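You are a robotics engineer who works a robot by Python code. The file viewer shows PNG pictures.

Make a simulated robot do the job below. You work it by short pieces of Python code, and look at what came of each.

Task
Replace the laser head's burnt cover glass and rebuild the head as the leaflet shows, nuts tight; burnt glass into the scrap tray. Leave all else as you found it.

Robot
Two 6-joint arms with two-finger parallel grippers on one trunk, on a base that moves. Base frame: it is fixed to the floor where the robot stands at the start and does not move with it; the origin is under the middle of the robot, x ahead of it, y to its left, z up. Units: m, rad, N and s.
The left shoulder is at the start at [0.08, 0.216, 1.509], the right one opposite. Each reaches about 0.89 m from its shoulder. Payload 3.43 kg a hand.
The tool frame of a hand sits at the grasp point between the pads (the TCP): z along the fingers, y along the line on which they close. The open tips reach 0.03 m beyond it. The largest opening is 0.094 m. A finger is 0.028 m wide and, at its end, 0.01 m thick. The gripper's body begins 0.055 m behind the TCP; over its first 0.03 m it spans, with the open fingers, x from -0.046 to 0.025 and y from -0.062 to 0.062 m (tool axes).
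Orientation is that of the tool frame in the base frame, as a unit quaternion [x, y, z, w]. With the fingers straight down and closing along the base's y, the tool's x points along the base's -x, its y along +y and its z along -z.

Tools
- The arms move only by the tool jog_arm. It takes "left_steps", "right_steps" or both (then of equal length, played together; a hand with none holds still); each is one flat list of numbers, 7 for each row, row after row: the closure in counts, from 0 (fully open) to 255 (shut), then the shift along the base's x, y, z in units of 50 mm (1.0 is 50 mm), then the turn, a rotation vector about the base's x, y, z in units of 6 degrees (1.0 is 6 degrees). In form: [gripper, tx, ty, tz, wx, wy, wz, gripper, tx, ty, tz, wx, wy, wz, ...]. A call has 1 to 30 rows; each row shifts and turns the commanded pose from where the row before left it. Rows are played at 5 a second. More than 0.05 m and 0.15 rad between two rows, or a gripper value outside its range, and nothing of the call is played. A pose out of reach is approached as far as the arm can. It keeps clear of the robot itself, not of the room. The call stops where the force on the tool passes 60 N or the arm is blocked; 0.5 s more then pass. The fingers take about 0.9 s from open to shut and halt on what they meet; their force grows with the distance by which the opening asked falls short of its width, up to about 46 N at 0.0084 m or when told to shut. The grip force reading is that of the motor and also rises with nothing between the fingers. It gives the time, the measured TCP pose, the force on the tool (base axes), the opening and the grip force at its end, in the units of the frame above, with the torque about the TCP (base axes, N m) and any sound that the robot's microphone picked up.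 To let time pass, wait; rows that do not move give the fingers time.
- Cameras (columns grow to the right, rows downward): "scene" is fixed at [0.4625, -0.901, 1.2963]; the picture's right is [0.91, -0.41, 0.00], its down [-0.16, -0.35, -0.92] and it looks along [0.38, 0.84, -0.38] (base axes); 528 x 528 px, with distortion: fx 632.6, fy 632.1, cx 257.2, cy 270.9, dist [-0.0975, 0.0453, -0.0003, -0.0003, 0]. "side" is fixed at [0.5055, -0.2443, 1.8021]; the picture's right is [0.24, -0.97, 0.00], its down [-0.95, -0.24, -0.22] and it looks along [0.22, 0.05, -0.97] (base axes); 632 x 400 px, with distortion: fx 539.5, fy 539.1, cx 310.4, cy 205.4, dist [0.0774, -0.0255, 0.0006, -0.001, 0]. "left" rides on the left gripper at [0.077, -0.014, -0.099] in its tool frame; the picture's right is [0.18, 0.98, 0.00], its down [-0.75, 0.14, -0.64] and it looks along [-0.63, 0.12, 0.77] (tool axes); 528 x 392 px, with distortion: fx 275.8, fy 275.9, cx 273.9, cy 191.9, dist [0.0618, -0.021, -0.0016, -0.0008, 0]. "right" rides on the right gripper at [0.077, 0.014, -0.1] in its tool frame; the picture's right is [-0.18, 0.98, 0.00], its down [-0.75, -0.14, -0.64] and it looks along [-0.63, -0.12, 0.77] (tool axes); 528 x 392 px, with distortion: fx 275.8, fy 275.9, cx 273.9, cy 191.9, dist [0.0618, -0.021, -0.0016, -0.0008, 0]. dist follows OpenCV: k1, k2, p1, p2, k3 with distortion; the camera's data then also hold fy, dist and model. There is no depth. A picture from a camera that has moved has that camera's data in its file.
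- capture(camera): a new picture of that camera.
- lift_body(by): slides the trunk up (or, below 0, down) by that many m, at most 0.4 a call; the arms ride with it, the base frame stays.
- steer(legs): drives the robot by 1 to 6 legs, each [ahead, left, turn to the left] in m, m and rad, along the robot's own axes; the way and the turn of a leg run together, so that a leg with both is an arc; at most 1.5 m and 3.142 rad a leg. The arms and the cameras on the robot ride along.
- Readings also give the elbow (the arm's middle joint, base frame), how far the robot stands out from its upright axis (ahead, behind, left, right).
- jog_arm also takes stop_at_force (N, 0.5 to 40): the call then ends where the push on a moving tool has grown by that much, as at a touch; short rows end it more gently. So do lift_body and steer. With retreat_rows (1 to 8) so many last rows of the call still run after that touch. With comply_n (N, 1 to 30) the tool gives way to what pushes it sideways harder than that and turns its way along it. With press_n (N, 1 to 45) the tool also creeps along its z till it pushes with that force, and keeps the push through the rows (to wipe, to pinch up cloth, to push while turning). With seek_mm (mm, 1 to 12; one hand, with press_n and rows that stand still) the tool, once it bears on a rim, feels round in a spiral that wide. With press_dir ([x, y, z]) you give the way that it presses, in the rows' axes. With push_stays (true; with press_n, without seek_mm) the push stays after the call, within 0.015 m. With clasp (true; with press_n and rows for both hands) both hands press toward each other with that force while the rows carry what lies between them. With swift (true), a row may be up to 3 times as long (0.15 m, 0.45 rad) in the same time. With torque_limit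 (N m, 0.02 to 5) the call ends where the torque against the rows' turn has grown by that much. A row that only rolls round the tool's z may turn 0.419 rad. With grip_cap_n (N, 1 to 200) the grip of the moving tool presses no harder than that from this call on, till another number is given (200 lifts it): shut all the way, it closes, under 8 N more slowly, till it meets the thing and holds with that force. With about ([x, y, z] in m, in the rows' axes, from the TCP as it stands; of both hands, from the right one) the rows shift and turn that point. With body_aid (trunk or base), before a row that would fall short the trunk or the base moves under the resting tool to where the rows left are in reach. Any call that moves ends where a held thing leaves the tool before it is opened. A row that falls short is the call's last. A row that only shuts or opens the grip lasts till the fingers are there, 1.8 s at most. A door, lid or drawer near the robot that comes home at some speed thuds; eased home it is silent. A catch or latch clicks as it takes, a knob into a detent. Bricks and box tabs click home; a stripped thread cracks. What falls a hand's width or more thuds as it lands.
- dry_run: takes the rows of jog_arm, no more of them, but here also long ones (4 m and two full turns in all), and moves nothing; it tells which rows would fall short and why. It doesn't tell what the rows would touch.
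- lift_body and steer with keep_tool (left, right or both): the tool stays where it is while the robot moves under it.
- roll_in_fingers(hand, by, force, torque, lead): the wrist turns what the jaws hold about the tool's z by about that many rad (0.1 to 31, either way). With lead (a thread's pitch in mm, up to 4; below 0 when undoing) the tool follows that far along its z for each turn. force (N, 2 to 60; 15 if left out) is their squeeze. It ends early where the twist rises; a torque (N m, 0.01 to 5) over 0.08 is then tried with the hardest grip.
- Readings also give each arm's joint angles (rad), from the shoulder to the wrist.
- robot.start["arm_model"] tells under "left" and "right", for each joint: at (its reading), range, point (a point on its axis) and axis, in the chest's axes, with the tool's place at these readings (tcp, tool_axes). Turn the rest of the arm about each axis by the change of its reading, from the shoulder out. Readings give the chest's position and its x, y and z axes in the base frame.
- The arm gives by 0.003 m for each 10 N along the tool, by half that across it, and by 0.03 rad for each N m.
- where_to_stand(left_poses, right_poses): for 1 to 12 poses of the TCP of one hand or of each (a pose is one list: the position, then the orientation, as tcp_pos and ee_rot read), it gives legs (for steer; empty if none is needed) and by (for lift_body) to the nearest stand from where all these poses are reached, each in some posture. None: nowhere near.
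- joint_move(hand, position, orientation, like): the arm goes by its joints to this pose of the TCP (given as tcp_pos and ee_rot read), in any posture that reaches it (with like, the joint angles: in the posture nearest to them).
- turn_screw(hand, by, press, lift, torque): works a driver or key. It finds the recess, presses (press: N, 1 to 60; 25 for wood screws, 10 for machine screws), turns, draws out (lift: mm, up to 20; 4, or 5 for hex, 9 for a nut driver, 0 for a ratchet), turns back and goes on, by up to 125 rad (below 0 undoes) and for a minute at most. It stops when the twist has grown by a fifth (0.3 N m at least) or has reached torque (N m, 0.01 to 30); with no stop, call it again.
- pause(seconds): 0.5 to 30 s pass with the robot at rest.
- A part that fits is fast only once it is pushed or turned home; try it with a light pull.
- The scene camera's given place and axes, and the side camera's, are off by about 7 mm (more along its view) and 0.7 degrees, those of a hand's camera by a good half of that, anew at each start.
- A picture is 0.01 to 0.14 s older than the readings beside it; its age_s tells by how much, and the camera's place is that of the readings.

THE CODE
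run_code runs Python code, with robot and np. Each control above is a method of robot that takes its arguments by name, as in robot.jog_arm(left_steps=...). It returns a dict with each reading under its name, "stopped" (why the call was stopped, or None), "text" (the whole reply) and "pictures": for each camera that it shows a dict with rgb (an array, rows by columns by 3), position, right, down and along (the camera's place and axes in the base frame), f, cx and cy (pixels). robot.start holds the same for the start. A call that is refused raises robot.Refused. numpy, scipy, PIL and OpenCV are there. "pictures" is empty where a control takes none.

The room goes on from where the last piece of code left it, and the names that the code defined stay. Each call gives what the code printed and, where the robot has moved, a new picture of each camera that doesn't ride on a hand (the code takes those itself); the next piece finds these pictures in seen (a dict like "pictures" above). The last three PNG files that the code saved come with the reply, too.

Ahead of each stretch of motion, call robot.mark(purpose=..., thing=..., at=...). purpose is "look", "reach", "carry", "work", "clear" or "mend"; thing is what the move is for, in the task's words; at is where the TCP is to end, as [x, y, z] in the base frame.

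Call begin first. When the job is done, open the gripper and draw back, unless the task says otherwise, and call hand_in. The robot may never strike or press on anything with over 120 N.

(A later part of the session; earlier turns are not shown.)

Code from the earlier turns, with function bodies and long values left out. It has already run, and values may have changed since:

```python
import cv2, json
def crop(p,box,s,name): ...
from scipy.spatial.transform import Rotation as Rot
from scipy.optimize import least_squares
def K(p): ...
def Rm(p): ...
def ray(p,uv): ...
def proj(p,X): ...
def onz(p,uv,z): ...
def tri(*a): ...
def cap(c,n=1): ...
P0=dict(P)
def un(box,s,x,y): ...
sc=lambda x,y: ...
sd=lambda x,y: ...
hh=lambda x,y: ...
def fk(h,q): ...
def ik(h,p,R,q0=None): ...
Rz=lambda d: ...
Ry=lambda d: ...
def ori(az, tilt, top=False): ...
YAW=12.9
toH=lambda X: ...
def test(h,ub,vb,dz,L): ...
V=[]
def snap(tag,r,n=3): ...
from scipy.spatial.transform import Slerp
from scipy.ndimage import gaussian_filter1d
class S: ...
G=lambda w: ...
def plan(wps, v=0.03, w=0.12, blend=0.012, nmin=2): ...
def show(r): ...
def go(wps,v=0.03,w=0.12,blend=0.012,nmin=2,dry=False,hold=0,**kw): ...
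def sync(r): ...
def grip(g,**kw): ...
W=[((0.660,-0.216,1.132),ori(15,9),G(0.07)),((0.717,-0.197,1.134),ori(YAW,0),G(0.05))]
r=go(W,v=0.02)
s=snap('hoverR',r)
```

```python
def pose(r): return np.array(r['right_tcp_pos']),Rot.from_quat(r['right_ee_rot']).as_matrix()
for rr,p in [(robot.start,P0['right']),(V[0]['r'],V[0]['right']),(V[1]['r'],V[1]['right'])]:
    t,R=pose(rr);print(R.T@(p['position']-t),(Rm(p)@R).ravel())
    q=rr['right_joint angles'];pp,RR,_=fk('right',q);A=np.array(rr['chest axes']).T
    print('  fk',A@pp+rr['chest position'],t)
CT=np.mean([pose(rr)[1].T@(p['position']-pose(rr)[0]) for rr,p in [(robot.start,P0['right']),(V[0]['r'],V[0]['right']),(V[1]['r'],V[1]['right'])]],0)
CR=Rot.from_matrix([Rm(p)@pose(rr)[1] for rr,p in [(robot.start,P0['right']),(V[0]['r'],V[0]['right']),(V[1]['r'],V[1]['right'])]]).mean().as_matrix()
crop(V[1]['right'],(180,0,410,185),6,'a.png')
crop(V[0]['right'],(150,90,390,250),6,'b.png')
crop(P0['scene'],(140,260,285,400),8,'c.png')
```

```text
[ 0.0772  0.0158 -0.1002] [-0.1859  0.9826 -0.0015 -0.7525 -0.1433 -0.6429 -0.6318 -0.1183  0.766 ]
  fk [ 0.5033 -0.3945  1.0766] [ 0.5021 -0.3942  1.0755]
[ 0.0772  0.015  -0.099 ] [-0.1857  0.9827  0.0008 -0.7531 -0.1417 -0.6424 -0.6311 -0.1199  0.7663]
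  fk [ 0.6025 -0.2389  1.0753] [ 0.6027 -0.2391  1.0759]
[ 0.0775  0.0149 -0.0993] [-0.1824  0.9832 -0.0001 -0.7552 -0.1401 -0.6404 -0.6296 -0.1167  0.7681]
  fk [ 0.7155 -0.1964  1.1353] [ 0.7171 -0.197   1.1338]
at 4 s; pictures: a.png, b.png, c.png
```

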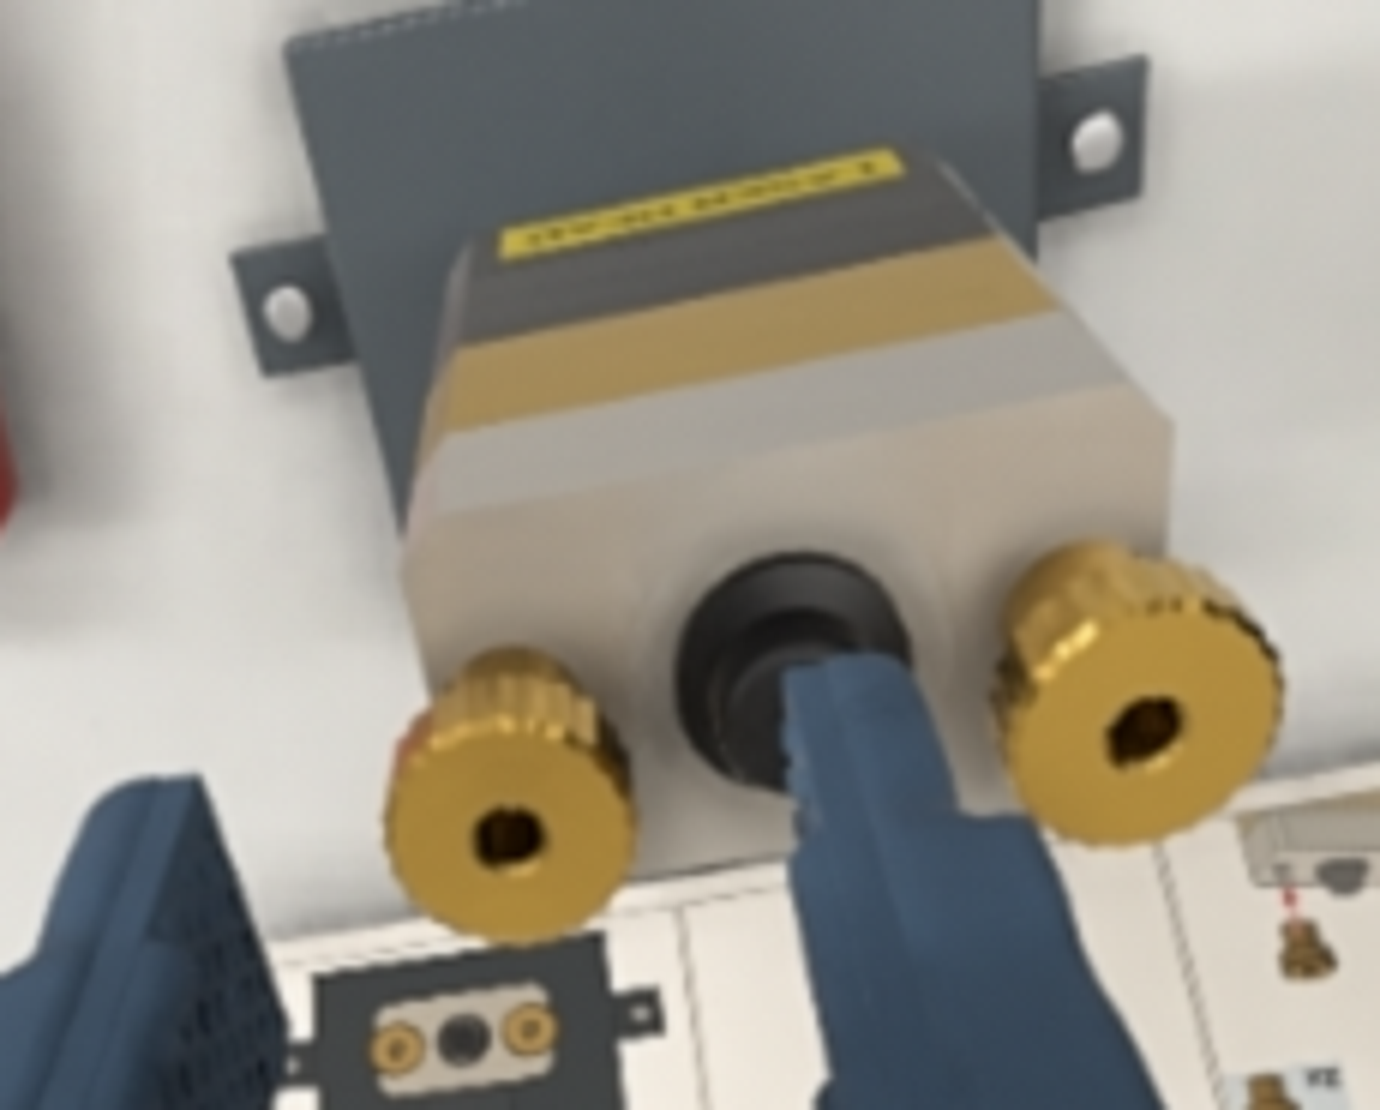

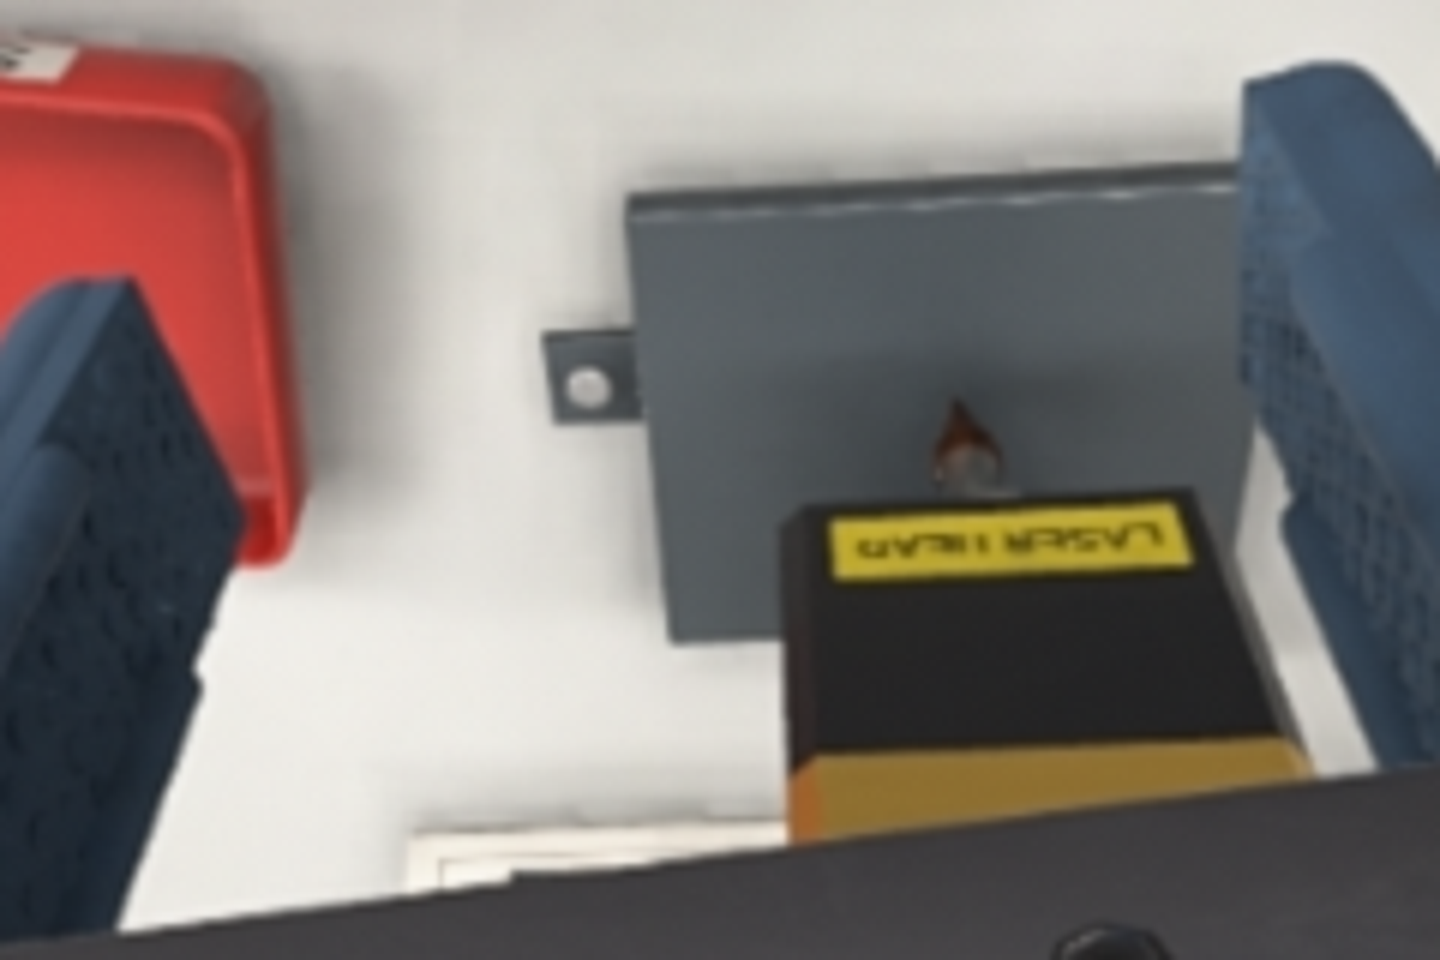

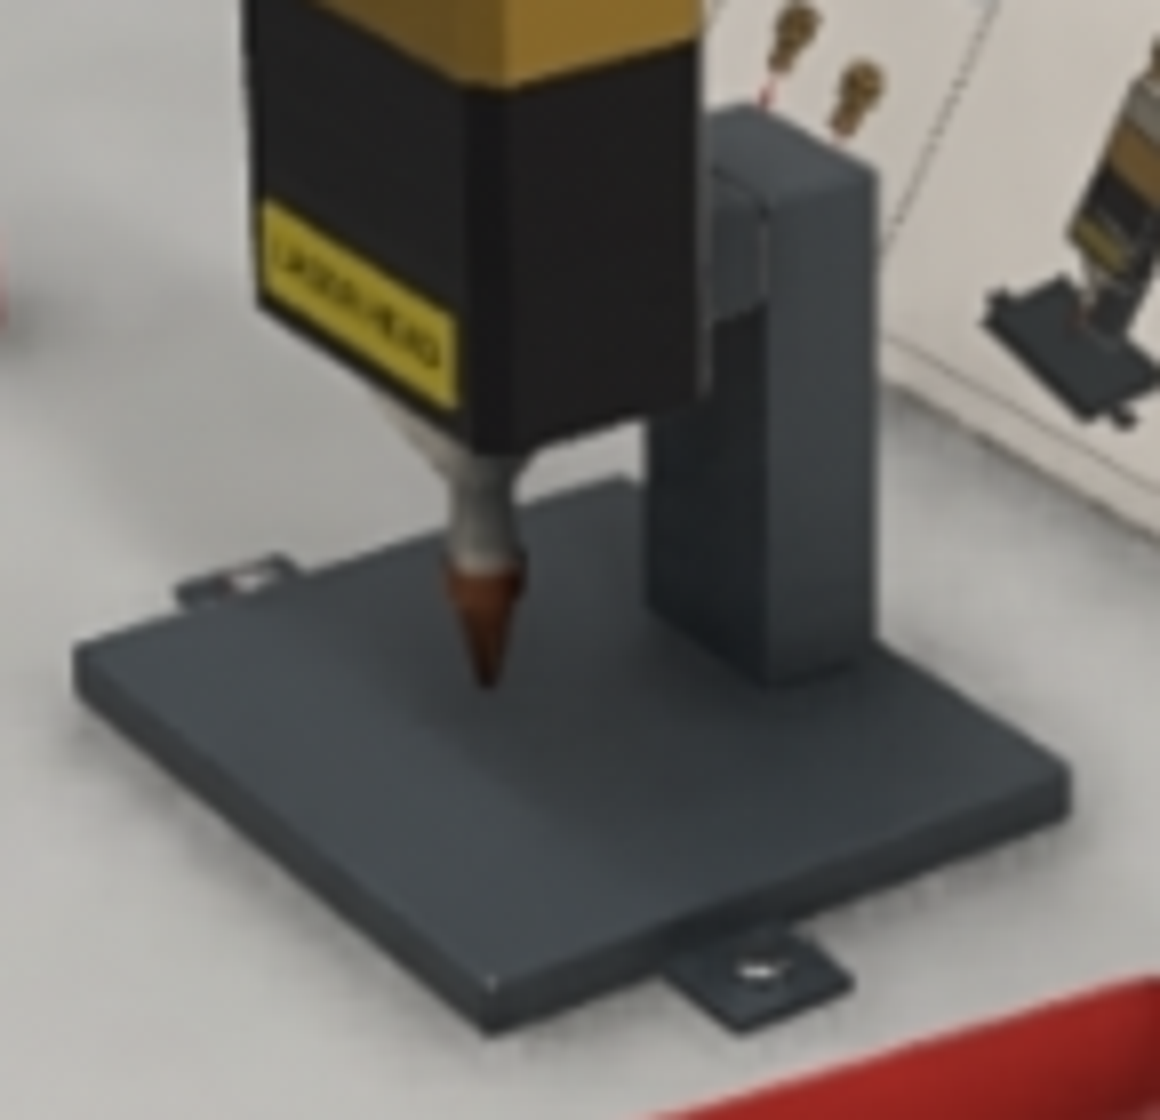

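```python
print(robot.capture(camera='right').keys())
# parameters: name -> (prior, sigma)
PR=dict(hx=(.710,.02),hy=(-.167,.02),yaw=(12.9,3),a=(.041,.01),b=(.023,.01),c=(.004,.003),zb=(.93,.02),z1=(.996,.02),z2=(1.03,.02),z3=(1.058,.02),z4=(1.087,.02),s=(.032,.01),
 ll=(.032,.01),lz0=(.935,.02),lz1=(.95,.02),pf=(-.045,.02),pb=(.065,.02),pv=(.07,.02),pz=(.861,.02),z0=(.851,.02),tu=(.011,.01),tv=(.092,.02),tz=(.002,.001),bv=(.082,.02),nz=(.88,.02),fx=(.014,.0005),fz=(.03,.0007),fy=(0,.0005),
 gx=(.664,.02),gy=(.057,.02),gz=(.873,.02))
for c,sp,sr in [('scene',.007,.012),('side',.007,.012),('hand',.003,.006)]:
    for i in range(3): PR[f'{c}t{i}']=(0,sp);PR[f'{c}r{i}']=(0,sr)
VW={}
def addview(n,r,p,sp=.0005,sr=.002):
    t,R=pose(r);R2=Rm(p).T@CR;t2=p['position']-R2@CT
    VW[n]=dict(t=(t+t2)/2,R=Rot.from_matrix([R,R2]).mean().as_matrix(),w=r['right_width'],p=p)
    for i in range(3): PR[f'{n}t{i}']=(0,sp);PR[f'{n}r{i}']=(0,sr)
CT=np.array([0.0772,0.0144,-0.0996])
addview('v0',robot.start,P0['right']);addview('v1',V[0]['r'],V[0]['right']);addview('v2',V[1]['r'],V[1]['right'])
v3=lambda m,n:np.array([m[n+'0'],m[n+'1'],m[n+'2']])
rv=lambda v:cv2.Rodrigues(np.array(v,float))[0]
def tool(m,n): return VW[n]['t']+v3(m,n+'t'),rv(v3(m,n+'r'))@VW[n]['R']
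def mk(p,pos,M):
    q=dict(p);q['position']=pos;q['right'],q['down'],q['along']=M;return q
def handcam(m,t,R,p=None): return mk(p or P0['right'],t+R@(CT+v3(m,'handt')),CR@rv(v3(m,'handr')).T@R.T)
def cam(m,n):
    if n in('scene','side'): return mk(P0[n],P0[n]['position']+v3(m,n+'t'),Rm(P0[n])@rv(v3(m,n+'r')).T)
    return handcam(m,*tool(m,n),VW[n]['p'])
def HW(m,X): 
    c,s_=np.cos(np.radians(m['yaw'])),np.sin(np.radians(m['yaw']))
    return np.array(X,float)@np.array([[c,s_,0],[-s_,c,0],[0,0,1]])+[m['hx'],m['hy'],0]
def pt(m,e):
    if e[0]=='H': return HW(m,eval(e[1],{},m))
    if e[0]=='W': return np.array(eval(e[1],{},m))
    t,R=tool(m,e[0]);return t+R@np.array(eval(e[1],{'h':VW[e[0]]['w']/2+m['fy']},m))
OB=[]
def ob(c,box,s,L,sig=.5):
    for fr,e,x,y in L: OB.append((c,(fr,compile(e,e,'eval')),np.array(un(box,s,x,y)),sig))
ob('v2',(180,0),6,[('H','0,-s,z4',510,836),('H','0,s,z4',1146,732),('H','-b,-ll,lz0',505,228),('H','-b,-ll,lz1',498,260),('H','-b,ll,lz0',889,150),('H','-b,ll,lz1',907,175),('H','-b,c-a,z1',458,351),('H','-b,a-c,z1',995,236),('H','-b,c-a,z2',445,436),('H','-b,a-c,z2',1060,308),('H','-b,a-c,z3',1131,383),('H','c-b,a,z3',1173,420),('H','c-b,-a,z3',402,565),('H','pf,-pv,pz',283,52),('H','-tu,-tv,z0+tz',229,257),('H','tu,-tv,z0+tz',263,377),('H','-tu,tv,z0+tz',1149,58),('H','tu,tv,z0+tz',1142,194),('H','0,-bv,z0+tz/2',288,312),('H','0,bv,z0+tz/2',1097,142),('v2','fx,-h,fz',198,774),('v2','fx,h,fz',783,671),('v2','-fx,-h,fz',290,1025)])
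ob('v1',(150,90),6,[('H','-b,-ll,lz0',830,519),('H','-b,-ll,lz1',835,581),('H','-b,ll,lz0',1176,502),('H','-b,ll,lz1',1193,565),('H','-b,c-a,z1',816,756),('H','-b,a-c,z1',1286,737),('H','-b,c-a,zb',803,506),('H','-b,a-c,zb',1194,488),('H','pf,-pv,pz',624,217),('H','pf,-pv,z0',628,194),('H','pb,-pv,pz',669,644),('H','-tu,-tv,z0+tz',541,335),('H','tu,-tv,z0+tz',554,424),('H','0,-bv,z0+tz/2',588,385),('H','0,0,nz',957,400),('v1','fx,-h,fz',130,277),('v1','-fx,-h,fz',247,520),('v1','fx,h,fz',1242,82),('v1','-fx,h,fz',1241,375)])
ob('v1',(0,0),2.5,[('W','gx,gy,gz',1226,377)],1)
ob('v0',(0,0),2.5,[('H','0,bv,z0+tz/2',1298,394),('H','pf,pv,pz',1285,343),('H','pf,pv,z0',1274,331)],.7)
ob('scene',(140,260),8,[('H','-b,-ll,lz0',456,411),('H','-b,-ll,lz1',455,316),('H','-b,ll,lz0',265,291),('H','-b,ll,lz1',263,199),('H','-b,c-a,z1',463,86),('H','c-b,-a,z1',506,90),('H','b-c,-a,z1',697,37),('H','c-b,-a,zb',510,457),('H','-b,a-c,zb',256,306),('H','pf,-pv,pz',491,986),('H','pf,-pv,z0',491,1038),('H','pb,-pv,pz',1073,767),('H','pf,pv,pz',72,649),('H','pb,pv,pz',622,473),('H','-tu,-tv,z0',741,1036),('H','tu,-tv,z0+tz/2',855,983),('H','0,-bv,z0+tz/2',762,968),('H','0,bv,z0+tz/2',251,579),('H','0,0,nz',487,688)])
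ob('scene',(150,130),9,[('H','0,-s,z4',547,604),('H','0,s,z4',307,510),('H','-b,c-a,z3',420,838),('H','c-b,-a,z3',470,841),('H','-b,c-a,z2',424,1028),('H','c-b,-a,z2',473,1031),('H','b-c,-a,z2',695,978),('H','-b,a-c,z2',171,903),('H','-b,a-c,z3',162,727),('v2','fx,h,fz',305,468),('v2','-fx,h,fz',470,440),('v2','fx,-h,fz',507,545)],.6)
ob('scene',(110,170),5,[('W','gx,gy,gz',99,596)])
ob('side',(140,130),4.5,[('H','0,s,z4',589,157),('H','0,-s,z4',793,162),('H','0,-bv,z0+tz/2',912,339),('H','0,bv,z0+tz/2',501,329),('H','pf,pv,pz',528,439),('H','pf,-pv,pz',881,446),('H','pb,-pv,pz',886,155),('H','pb,pv,pz',538,149),('H','-tu,tv,z0+tz',475,358),('H','tu,tv,z0+tz',478,302),('H','-tu,-tv,z0+tz',936,371),('H','tu,-tv,z0+tz',937,313),('W','gx,gy,gz',122,298)])
M={}
def solve(verbose=True):
    global M
    ks=list(PR);mu=np.array([PR[k][0] for k in ks]);sg=np.array([PR[k][1] for k in ks])
    def res(x):
        m=dict(zip(ks,mu+sg*x));out=[]
        for c in dict.fromkeys(o[0] for o in OB):
            L=[o for o in OB if o[0]==c]
            out.append(((proj(cam(m,c),[pt(m,o[1]) for o in L])-[o[2] for o in L])/np.array([o[3] for o in L])[:,None]).ravel())
        return np.r_[np.concatenate(out),x]
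    x0=np.array([(M.get(k,PR[k][0])-PR[k][0])/PR[k][1] for k in ks])
    s_=least_squares(res,x0,loss='soft_l1',f_scale=2);M=dict(zip(ks,mu+sg*s_.x))
    sd_=np.sqrt(np.diag(np.linalg.inv(s_.jac.T@s_.jac)))*sg
    if verbose: print('cost',s_.cost,'; '.join(f'{k} {M[k]:.4f}~{e:.4f}' for k,e in zip(ks,sd_)))
    for o in OB:
        e=proj(cam(M,o[0]),pt(M,o[1]))[0]-o[2]
        if np.linalg.norm(e)>1: print(o[0],o[1][1].co_filename,e)
solve()
print(HW(M,[0,-M['s'],M['z4']]),HW(M,[0,M['s'],M['z4']]),tool(M,'v2')[0])
```

```text
dict_keys(['stopped', 'text', 'taken', 'pictures'])
cost 46.123982202098205 hx 0.7166~0.0006; hy -0.1672~0.0005; yaw 12.7414~0.1676; a 0.0396~0.0002; b 0.0229~0.0002; c 0.0045~0.0002; zb 0.9328~0.0013; z1 0.9970~0.0010; z2 1.0319~0.0010; z3 1.0592~0.0010; z4 1.0869~0.0010; s 0.0310~0.0002; ll 0.0303~0.0002; lz0 0.9374~0.0013; lz1 0.9549~0.0012; pf -0.0441~0.0004; pb 0.0748~0.0006; pv 0.0698~0.0004; pz 0.8576~0.0016; z0 0.8486~0.0016; tu 0.0115~0.0002; tv 0.0922~0.0004; tz 0.0023~0.0008; bv 0.0829~0.0004; nz 0.8660~0.0016; fx 0.0136~0.0001; fz 0.0300~0.0007; fy 0.0007~0.0002; gx 0.6715~0.0012; gy 0.0575~0.0018; gz 0.8679~0.0022; scenet0 0.0021~0.0029; scener0 -0.0046~0.0034; scenet1 0.0000~0.0034; scener1 -0.0097~0.0019; scenet2 0.0027~0.0030; scener2 -0.0084~0.0036; sidet0 0.0010~0.0026; sider0 -0.0030~0.0023; sidet1 0.0027~0.0022; sider1 -0.0033~0.0026; sidet2 -0.0039~0.0036; sider2 0.0009~0.0038; handt0 -0.0030~0.0005; handr0 -0.0039~0.0016; handt1 0.0029~0.0003; handr1 -0.0028~0.0023; handt2 -0.0012~0.0009; handr2 -0.0049~0.0021; v0t0 -0.0001~0.0005; v0r0 -0.0013~0.0019; v0t1 -0.0001~0.0005; v0r1 0.0011~0.0019; v0t2 -0.0002~0.0005; v0r2 0.0002~0.0018; v1t0 0.0004~0.0005; v1r0 0.0010~0.0017; v1t1 -0.0000~0.0004; v1r1 -0.0010~0.0018; v1t2 -0.0001~0.0004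; v1r2 -0.0004~0.0018; v2t0 -0.0003~0.0005; v2r0 0.0015~0.0016; v2t1 0.0001~0.0004; v2r1 0.0004~0.0017; v2t2 0.0003~0.0005; v2r2 0.0003~0.0018
v2 -b,-ll,lz0 [-0.3986  1.0274]
v1 -fx,h,fz [-0.3768 -1.0668]
v1 gx,gy,gz [0.2383 1.    ]
v0 0,bv,z0+tz/2 [-1.1961 -0.7446]
scene 0,-bv,z0+tz/2 [0.2068 1.1774]
scene 0,bv,z0+tz/2 [0.0394 1.267 ]
scene -b,a-c,z3 [-0.0917 -1.1808]
[ 0.7235 -0.1974  1.0869] [ 0.7098 -0.137   1.0869] [ 0.7165 -0.1966  1.1338]
at 4 s; pictures: none, as the robot has not moved
```

```python
def zon(p,uv,xy):
    o,d=ray(p,uv);t=((np.array(xy[:2])-o[:2])@d[:2])/(d[:2]@d[:2]);return o+t*d
SC=cam(M,'scene')
print('connector top',zon(SC,un((150,130),9,412,620),HW(M,[0,0,0])))
r=go([((0.7236,-0.1975,1.122),None,G(0.04)),((0.7238,-0.1976,1.1095),None,G(0.04))],v=0.012,blend=0.004)
s=snap('atR',r)
crop(s['right'],(170,60,370,220),6,'a.png')
crop(s['scene'],(150,130,260,260),9,'b.png')
c=handcam(M,*pose(r));print(proj(c,HW(M,[0,-M['s'],M['z4']])), proj(c,S.p+[0,0,-0.0226]))
```

```text
connector top [ 0.7152 -0.1667  1.078 ]
t 5.5 p [0.7245, -0.1972, 1.1086] err mm [ 0.7  0.4 -0.9] rot err deg [ 0.01 -0.11 -0.16] F [0.2, -0.1, -0.5] T [0.0, -0.01, -0.02] w 0.0401 gf 0.0 stop None trunk 0.0
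   right joints allow a turn about the tool's z of : [3.142, -2.793]
[[265.151  150.2161]] [[264.8351 150.7758]]
at 6 s; pictures: scene, side, a.png, b.png
```

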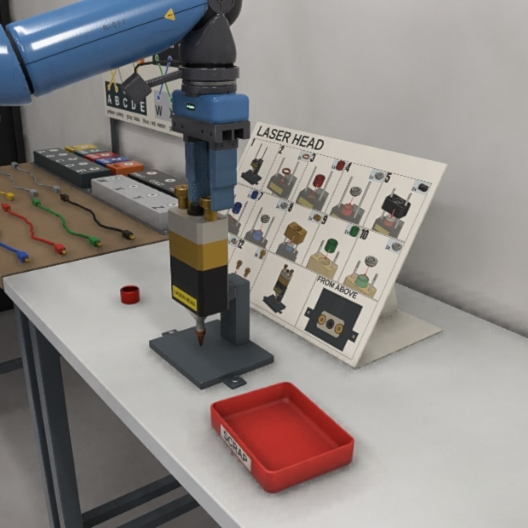

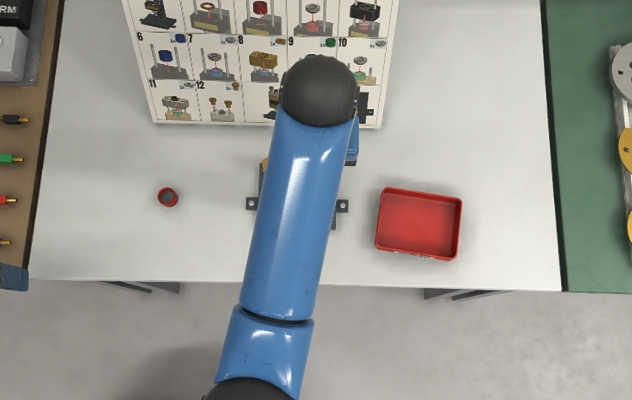

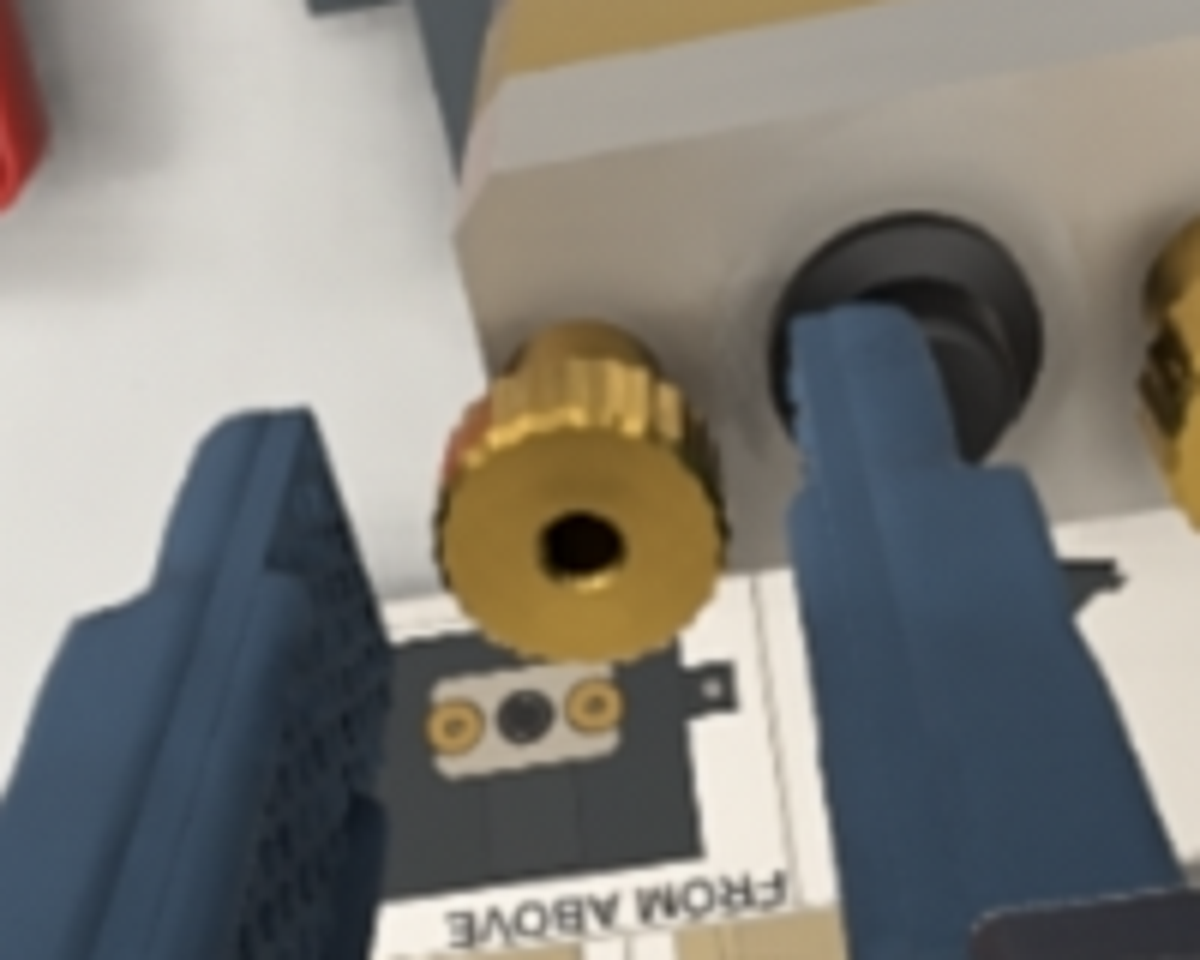

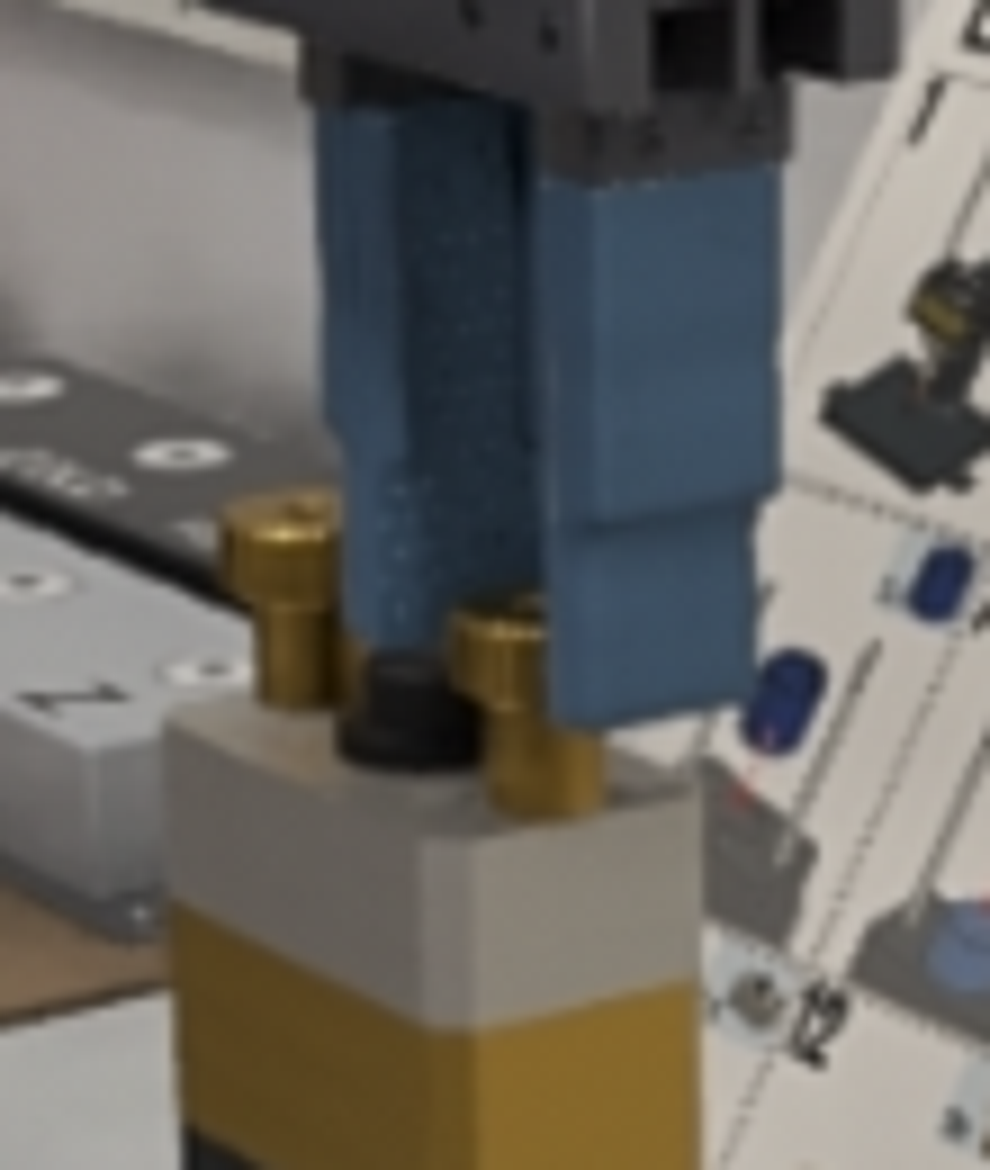

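```python
addview('v3',V[2]['r'],V[2]['right'])
ob('v3',(170,60),6,[('H','0,-s,z4',583,548),('H','-b,c-a,z2',503,77),('H','-b,c-a,z3',491,174),('H','c-b,-a,z3',454,238),('v3','fx,-h,fz',307,407),('v3','fx,h,fz',789,320),('v3','-fx,-h,fz',393,650)],.4)
ob('scene',(150,130),9,[('v3','fx,h,fz',380,652),('v3','fx,-h,fz',549,718)],.7)
solve()
t,R=tool(M,'v3');print(t,S.p,HW(M,[0,-M['s'],M['z4']]),R.T@(HW(M,[0,-M['s'],M['z4']])-t), np.degrees(Rot.from_matrix(R@S.R.T).as_rotvec()))
```

```text
cost 55.055314671469155 hx 0.7167~0.0005; hy -0.1670~0.0004; yaw 12.7173~0.1621; a 0.0397~0.0002; b 0.0229~0.0002; c 0.0046~0.0002; zb 0.9329~0.0012; z1 0.9971~0.0010; z2 1.0320~0.0009; z3 1.0592~0.0009; z4 1.0868~0.0009; s 0.0310~0.0002; ll 0.0303~0.0002; lz0 0.9376~0.0012; lz1 0.9551~0.0011; pf -0.0441~0.0004; pb 0.0748~0.0006; pv 0.0697~0.0004; pz 0.8578~0.0015; z0 0.8489~0.0015; tu 0.0115~0.0002; tv 0.0921~0.0004; tz 0.0023~0.0008; bv 0.0829~0.0004; nz 0.8662~0.0016; fx 0.0135~0.0001; fz 0.0300~0.0007; fy 0.0008~0.0002; gx 0.6717~0.0011; gy 0.0576~0.0017; gz 0.8682~0.0022; scenet0 0.0025~0.0029; scener0 -0.0040~0.0033; scenet1 0.0007~0.0032; scener1 -0.0097~0.0019; scenet2 0.0021~0.0030; scener2 -0.0083~0.0035; sidet0 0.0009~0.0026; sider0 -0.0029~0.0023; sidet1 0.0028~0.0022; sider1 -0.0036~0.0026; sidet2 -0.0040~0.0035; sider2 0.0006~0.0038; handt0 -0.0031~0.0005; handr0 -0.0046~0.0016; handt1 0.0030~0.0003; handr1 -0.0030~0.0023; handt2 -0.0014~0.0009; handr2 -0.0043~0.0020; v0t0 -0.0002~0.0005; v0r0 -0.0013~0.0018; v0t1 -0.0001~0.0005; v0r1 0.0013~0.0020; v0t2 -0.0002~0.0005; v0r2 0.0004~0.0018; v1t0 0.0004~0.0005; v1r0 0.0009~0.0017; v1t1 0.0001~0.0004; v1r1 -0.0012~0.0018; v1t2 -0.0001~0.0004; v1r2 -0.0002~0.0017; v2t0 -0.0003~0.0004; v2r0 0.0011~0.0016; v2t1 0.0002~0.0003; v2r1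 0.0003~0.0017; v2t2 0.0003~0.0004; v2r2 0.0004~0.0018; v3t0 0.0000~0.0004; v3r0 0.0004~0.0019; v3t1 -0.0002~0.0003; v3r1 0.0002~0.0019; v3t2 0.0001~0.0004; v3r2 -0.0002~0.0020
v2 -b,-ll,lz0 [-0.4076  1.0408]
v1 -fx,h,fz [-0.4584 -1.6797]
v0 0,bv,z0+tz/2 [-1.1912 -0.8075]
scene 0,-bv,z0+tz/2 [0.2087 1.1846]
scene 0,bv,z0+tz/2 [0.0511 1.2785]
scene -b,a-c,z3 [-0.1251 -1.177 ]
v3 -fx,-h,fz [0.1098 1.4469]
[ 0.7238 -0.1977  1.1087] [ 0.7238 -0.1976  1.1095] [ 0.7236 -0.1972  1.0868] [0.0001 0.0006 0.0219] [ 0.0104 -0.0595 -0.1245]
at 6 s; pictures: none, as the robot has not moved
```

```python
robot.mark(purpose='work',thing='right nut',at=[0.7236,-0.1971,1.12])
r=go([(S.p+[-0.0002,0.0006,0.0003],None,G(0.032))],nmin=1)
r=robot.roll_in_fingers(hand='right',by=-6.28,force=20,torque=1.0,lead=-1.25)
print(r['text']);sync(r)
s=snap('rollR1',r)
crop(s['right'],(170,60,370,220),6,'a.png')
crop(s['scene'],(150,130,260,260),9,'b.png')
```

```text
t 6.3 p [0.7241, -0.1968, 1.1086] err mm [ 0.5  0.2 -1.2] rot err deg [ 0.    0.   -0.16] F [-0.7, 0.4, -0.5] T [0.01, 0.0, 0.03] w 0.0319 gf 0.0 stop None trunk 0.0
   right joints allow a turn about the tool's z of : [3.142, -2.793]
time_s: 28.6
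left_tcp_pos: [0.464, 0.1962, 1.0771]
left_ee_rot: [-0.174, 0.985, 0.0, 0.0]
left_contact_force: [-0.1, 0.8, 0.1]
left_mean force: [-0.13, -0.24, -0.28]
left_wrist_torque: [-0.02, 0.0, 0.02]
left_width: 0.0942
left_grip_force: 0.2
left_joint angles: [-0.332, 0.363, 0.0, 1.641, 0.0, -2.004, 0.332]
left_elbow: [0.1581, 0.1926, 1.1855]
right_tcp_pos: [0.7226, -0.1977, 1.1107]
right_ee_rot: [-0.106, 0.994, 0.0, 0.001]
right_contact_force: [0.1, 0.2, 0.7]
right_mean force: [-0.29, 0.15, -0.92]
right_wrist_torque: [0.02, 0.01, -0.01]
right_width: 0.0401
right_grip_force: 0.1
right_joint angles: [0.318, 0.71, 0.0, 1.161, 0.0, -1.871, -0.18]
right_elbow: [0.4077, -0.2066, 1.2591]
trunk travel left (down, up): [-0.84, 0.0]
robot x, y, heading: [-0.0064, -0.0415, 0.349]
stands out: [0.678, 0.378, 0.342, 0.448]
chest position: [-0.0054, -0.042, 1.5084]
chest axes: [[0.9393, 0.3432, -0.0003], [-0.3432, 0.9393, 0.0001], [0.0003, 0.0001, 1.0]]
fingers rolled: -6.283
strokes: 4
at 29 s; pictures: scene, side, a.png, b.png
```

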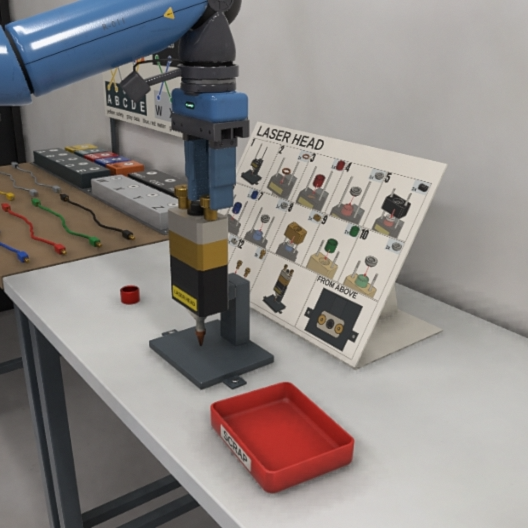

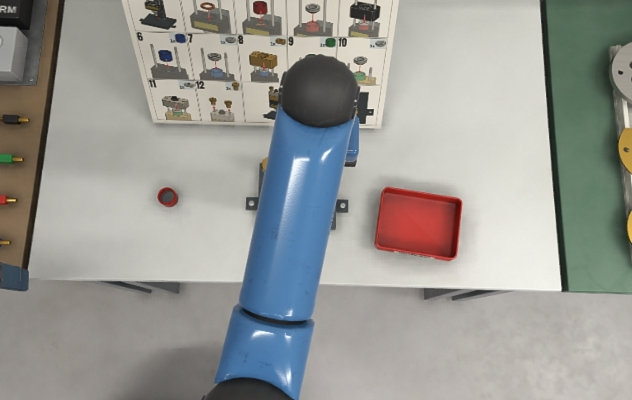

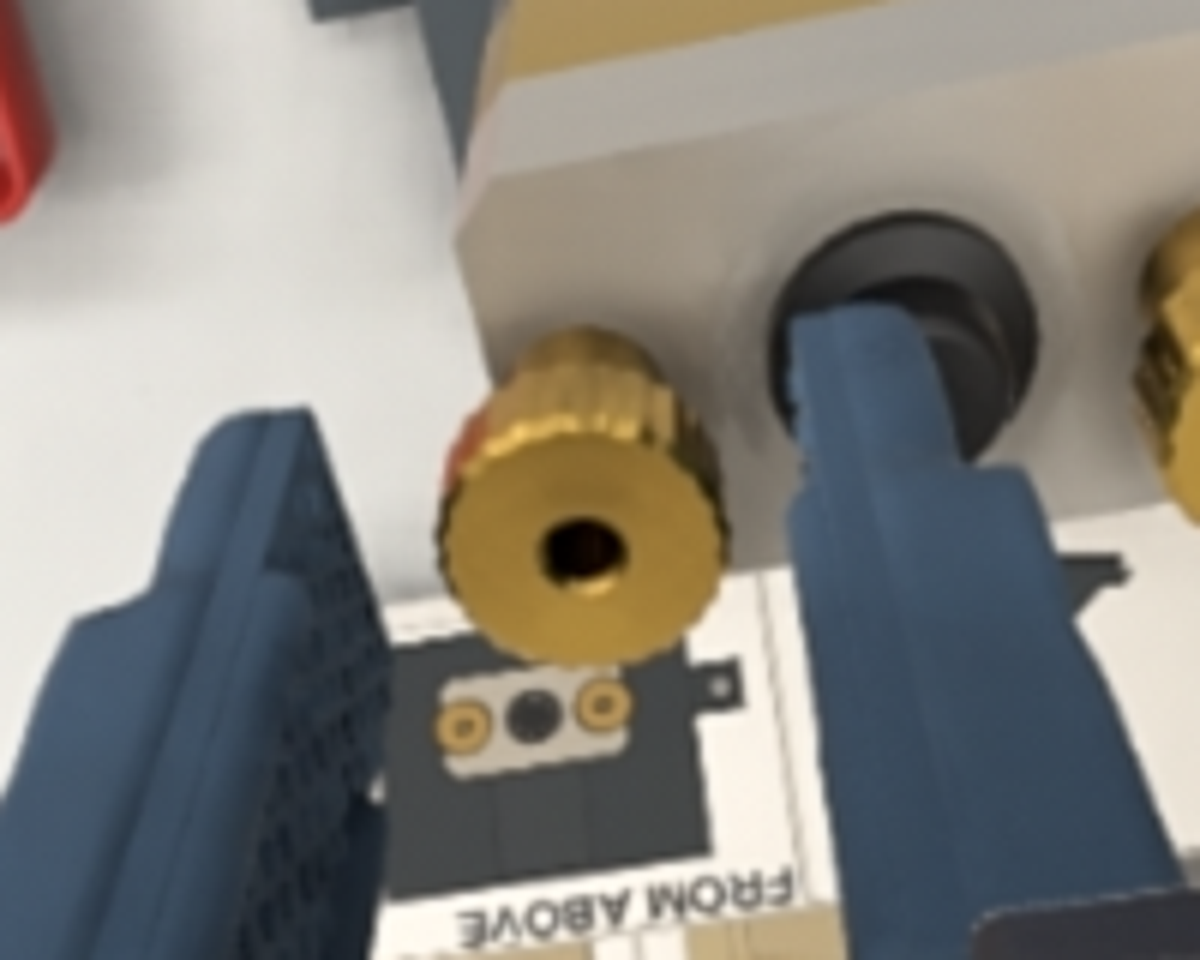

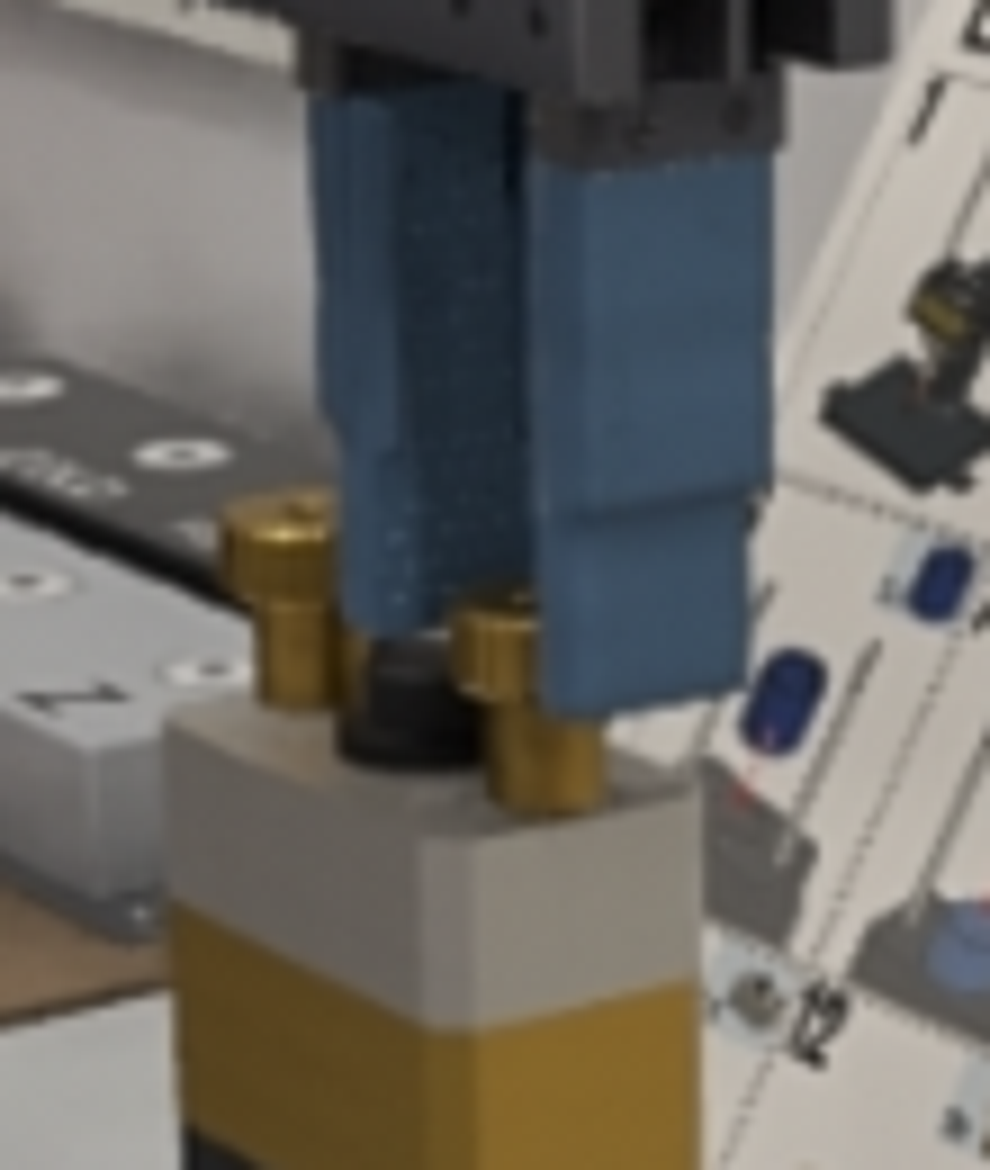

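```python
from scipy.ndimage import map_coordinates
def samp(im,x,y,order=3): return np.stack([map_coordinates(im[...,k].astype(float),[y,x],order=order,mode='nearest') for k in range(3)],-1)
def shift(a,b,box,x0=(0,0)):
    yy,xx=np.mgrid[box[1]:box[3],box[0]:box[2]];A=a['rgb'][yy,xx].astype(float)
    s_=least_squares(lambda d:(samp(b['rgb'],xx+d[0]-10,yy+d[1]-10)-A).ravel(),np.array(x0)+10.,diff_step=1e-3,loss='soft_l1',f_scale=5);return s_.x-10
print(shift(V[2]['scene'],V[3]['scene'],(198,203,206,210)),shift(V[2]['scene'],V[3]['scene'],(203,215,219,224)),shift(V[2]['scene'],V[3]['scene'],(220,200,237,213)))
print(proj(cam(M,'scene'),[[0.7236,-0.1972,1.08],[0.7236,-0.1972,1.081]]))
```

```text
[-0.6261 -0.5632] [0.0551 0.0513] [ 0.1858 -1.2932]
[[209.9441 202.5047]
 [209.9305 201.7184]]
at 29 s; pictures: none, as the robot has not moved
```

```python
def roll(**kw):
    r=robot.roll_in_fingers(hand='right',**kw);show(r);sync(r);return r
r=roll(by=-31,force=15,lead=-1.0)
s=snap('rollR2',r)
crop(s['right'],(170,60,370,220),6,'a.png')
crop(s['scene'],(150,130,260,260),9,'b.png')
```

```text
t 86.2 p [0.7234, -0.1968, 1.1177] err mm [0.8 0.9 7. ] rot err deg [  0.35   0.99 141.  ] F [-1.3, 0.5, -1.2] T [-0.03, -0.01, -0.01] w 0.0252 gf 12.5 stop it has come off its thread and is still held trunk 0.0
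   fingers rolled : -21.293
   strokes : 8
at 86 s; pictures: scene, side, a.png, b.png
```

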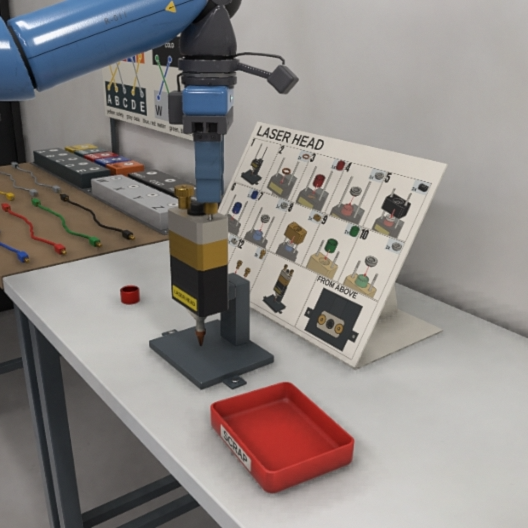

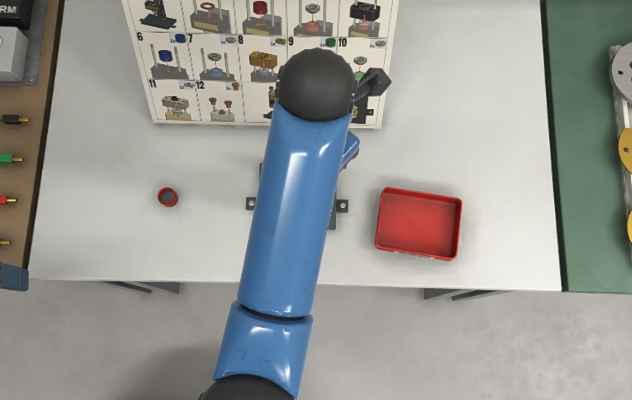

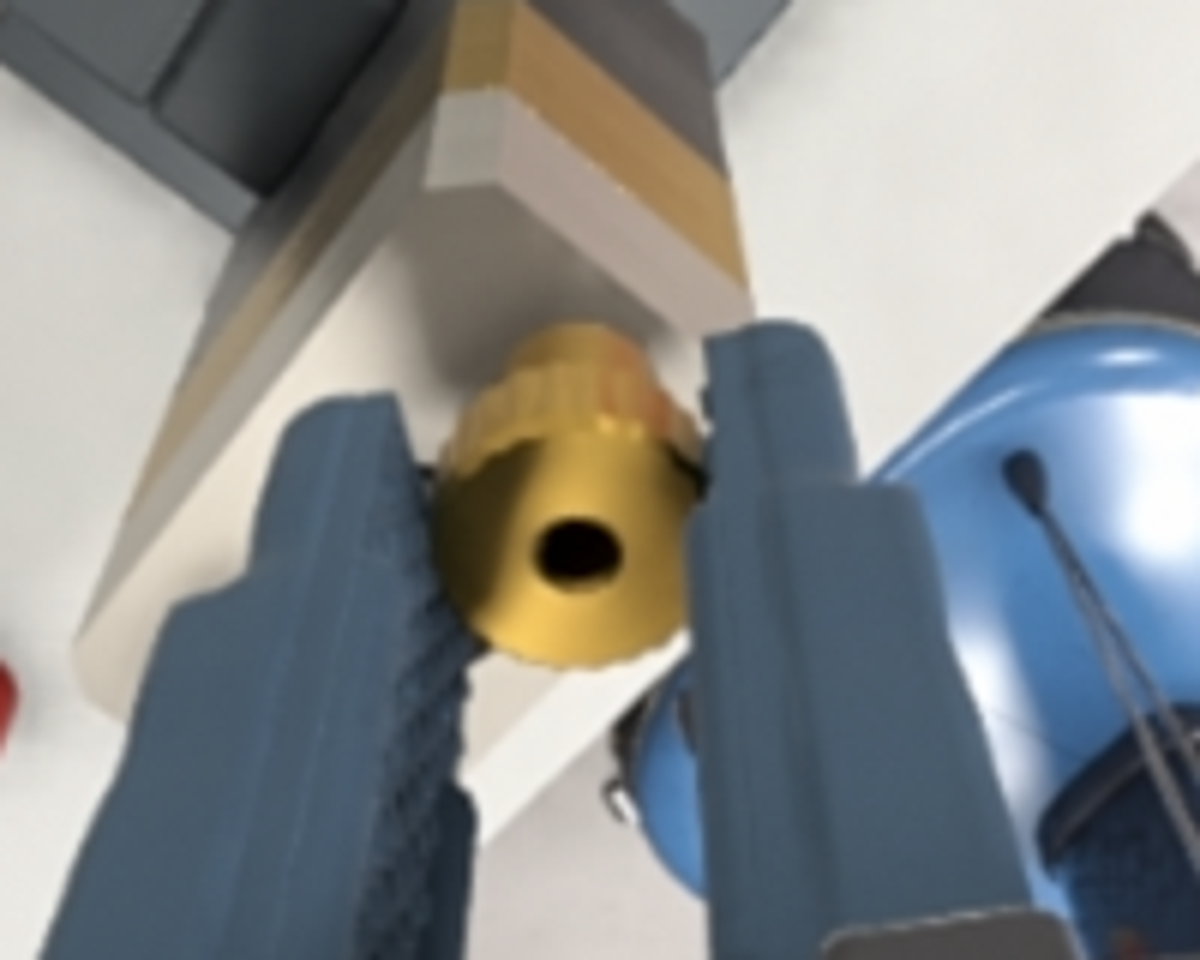

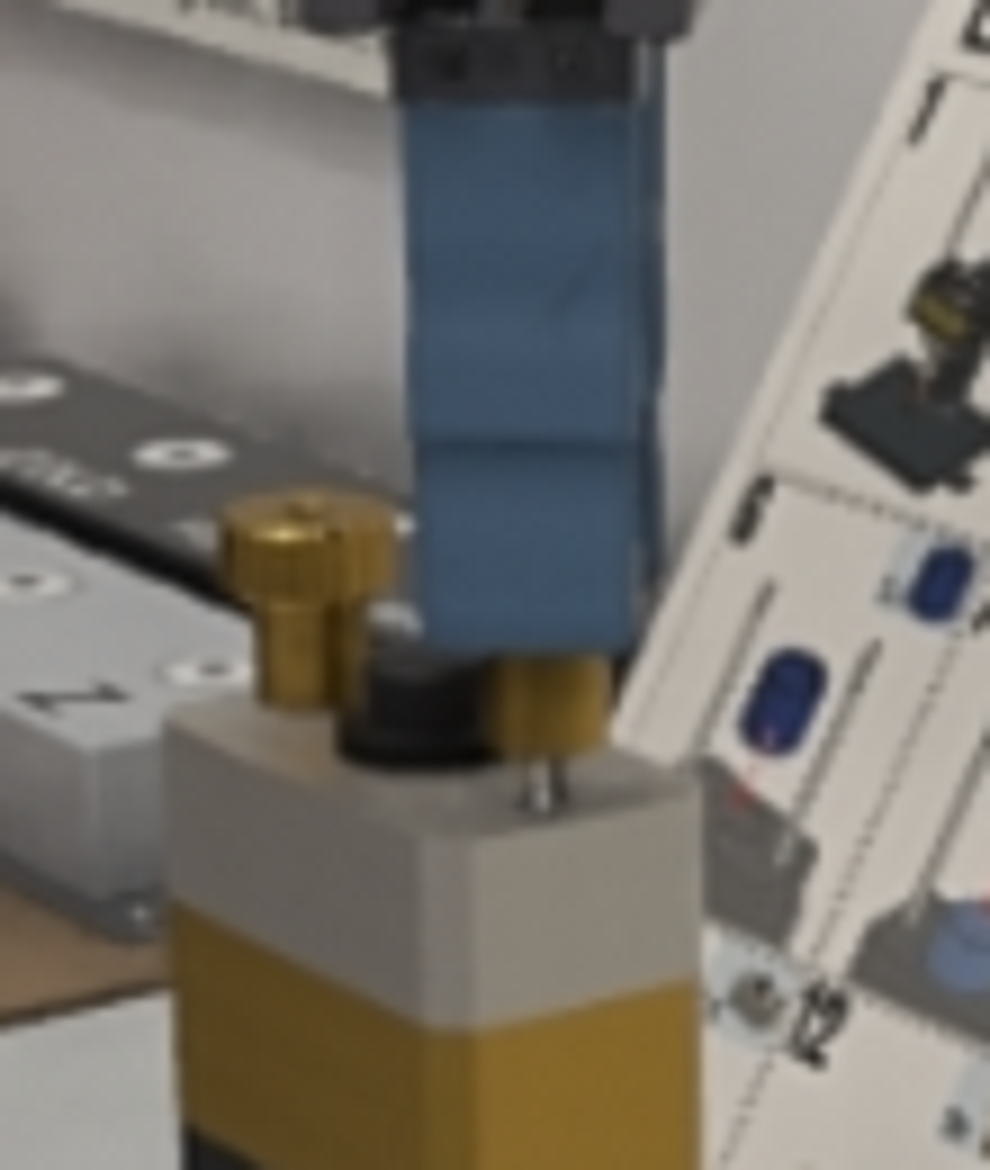

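```python
print(S.R[:,2],S.r['right_joint angles'])
YAW=M['yaw'];H=lambda u,v,z:HW(M,[u,v,z])
toH=lambda X:Rz(-M['yaw'])@(np.array(X)-[M['hx'],M['hy'],0])
azim=lambda R:np.degrees(np.arctan2(-R[0,1],R[1,1]))
S.g=255;a0=azim(S.R);print(a0)
NR=H(-0.05,0.175,0);NL=H(-0.05,0.132,0)
W=[(S.p+[0,0,0.024],ori(a0,0),255)]
go(W,v=0.008,dry=True)
robot.mark(purpose='carry',thing='right nut',at=list(NR+[0,0,0.899]))
r=go(W,v=0.008,grip_cap_n=15)
s=snap('nutRup',r)
crop(s['right'],(170,60,370,220),6,'a.png')
crop(s['scene'],(150,130,260,260),9,'b.png')
W=[(H(0,0.06,1.142),ori(105,0),255),(H(-0.01,0.16,1.10),ori(65,0),255),(NR+[0,0,0.97],ori(YAW,0),255),(NR+[0,0,0.906],None,255)]
go(W,dry=True)
```

```text
[-0.0106 -0.0098 -0.9999] [0.312, 0.724, 0.0, 1.155, -0.01, -1.89, -2.639]
153.17979255231745
6 every row is in reach
t 88.2 p [0.7246, -0.1965, 1.1419] err mm [1.2 0.3 0.2] rot err deg [ 0.08 -0.14 -0.  ] F [0.1, -0.4, -1.1] T [-0.01, 0.03, -0.01] w 0.0252 gf 12.6 stop None trunk 0.0
   right joints allow a turn about the tool's z of : [5.585, -0.349]
25 every row is in reach
at 88 s; pictures: scene, side, a.png, b.png
```

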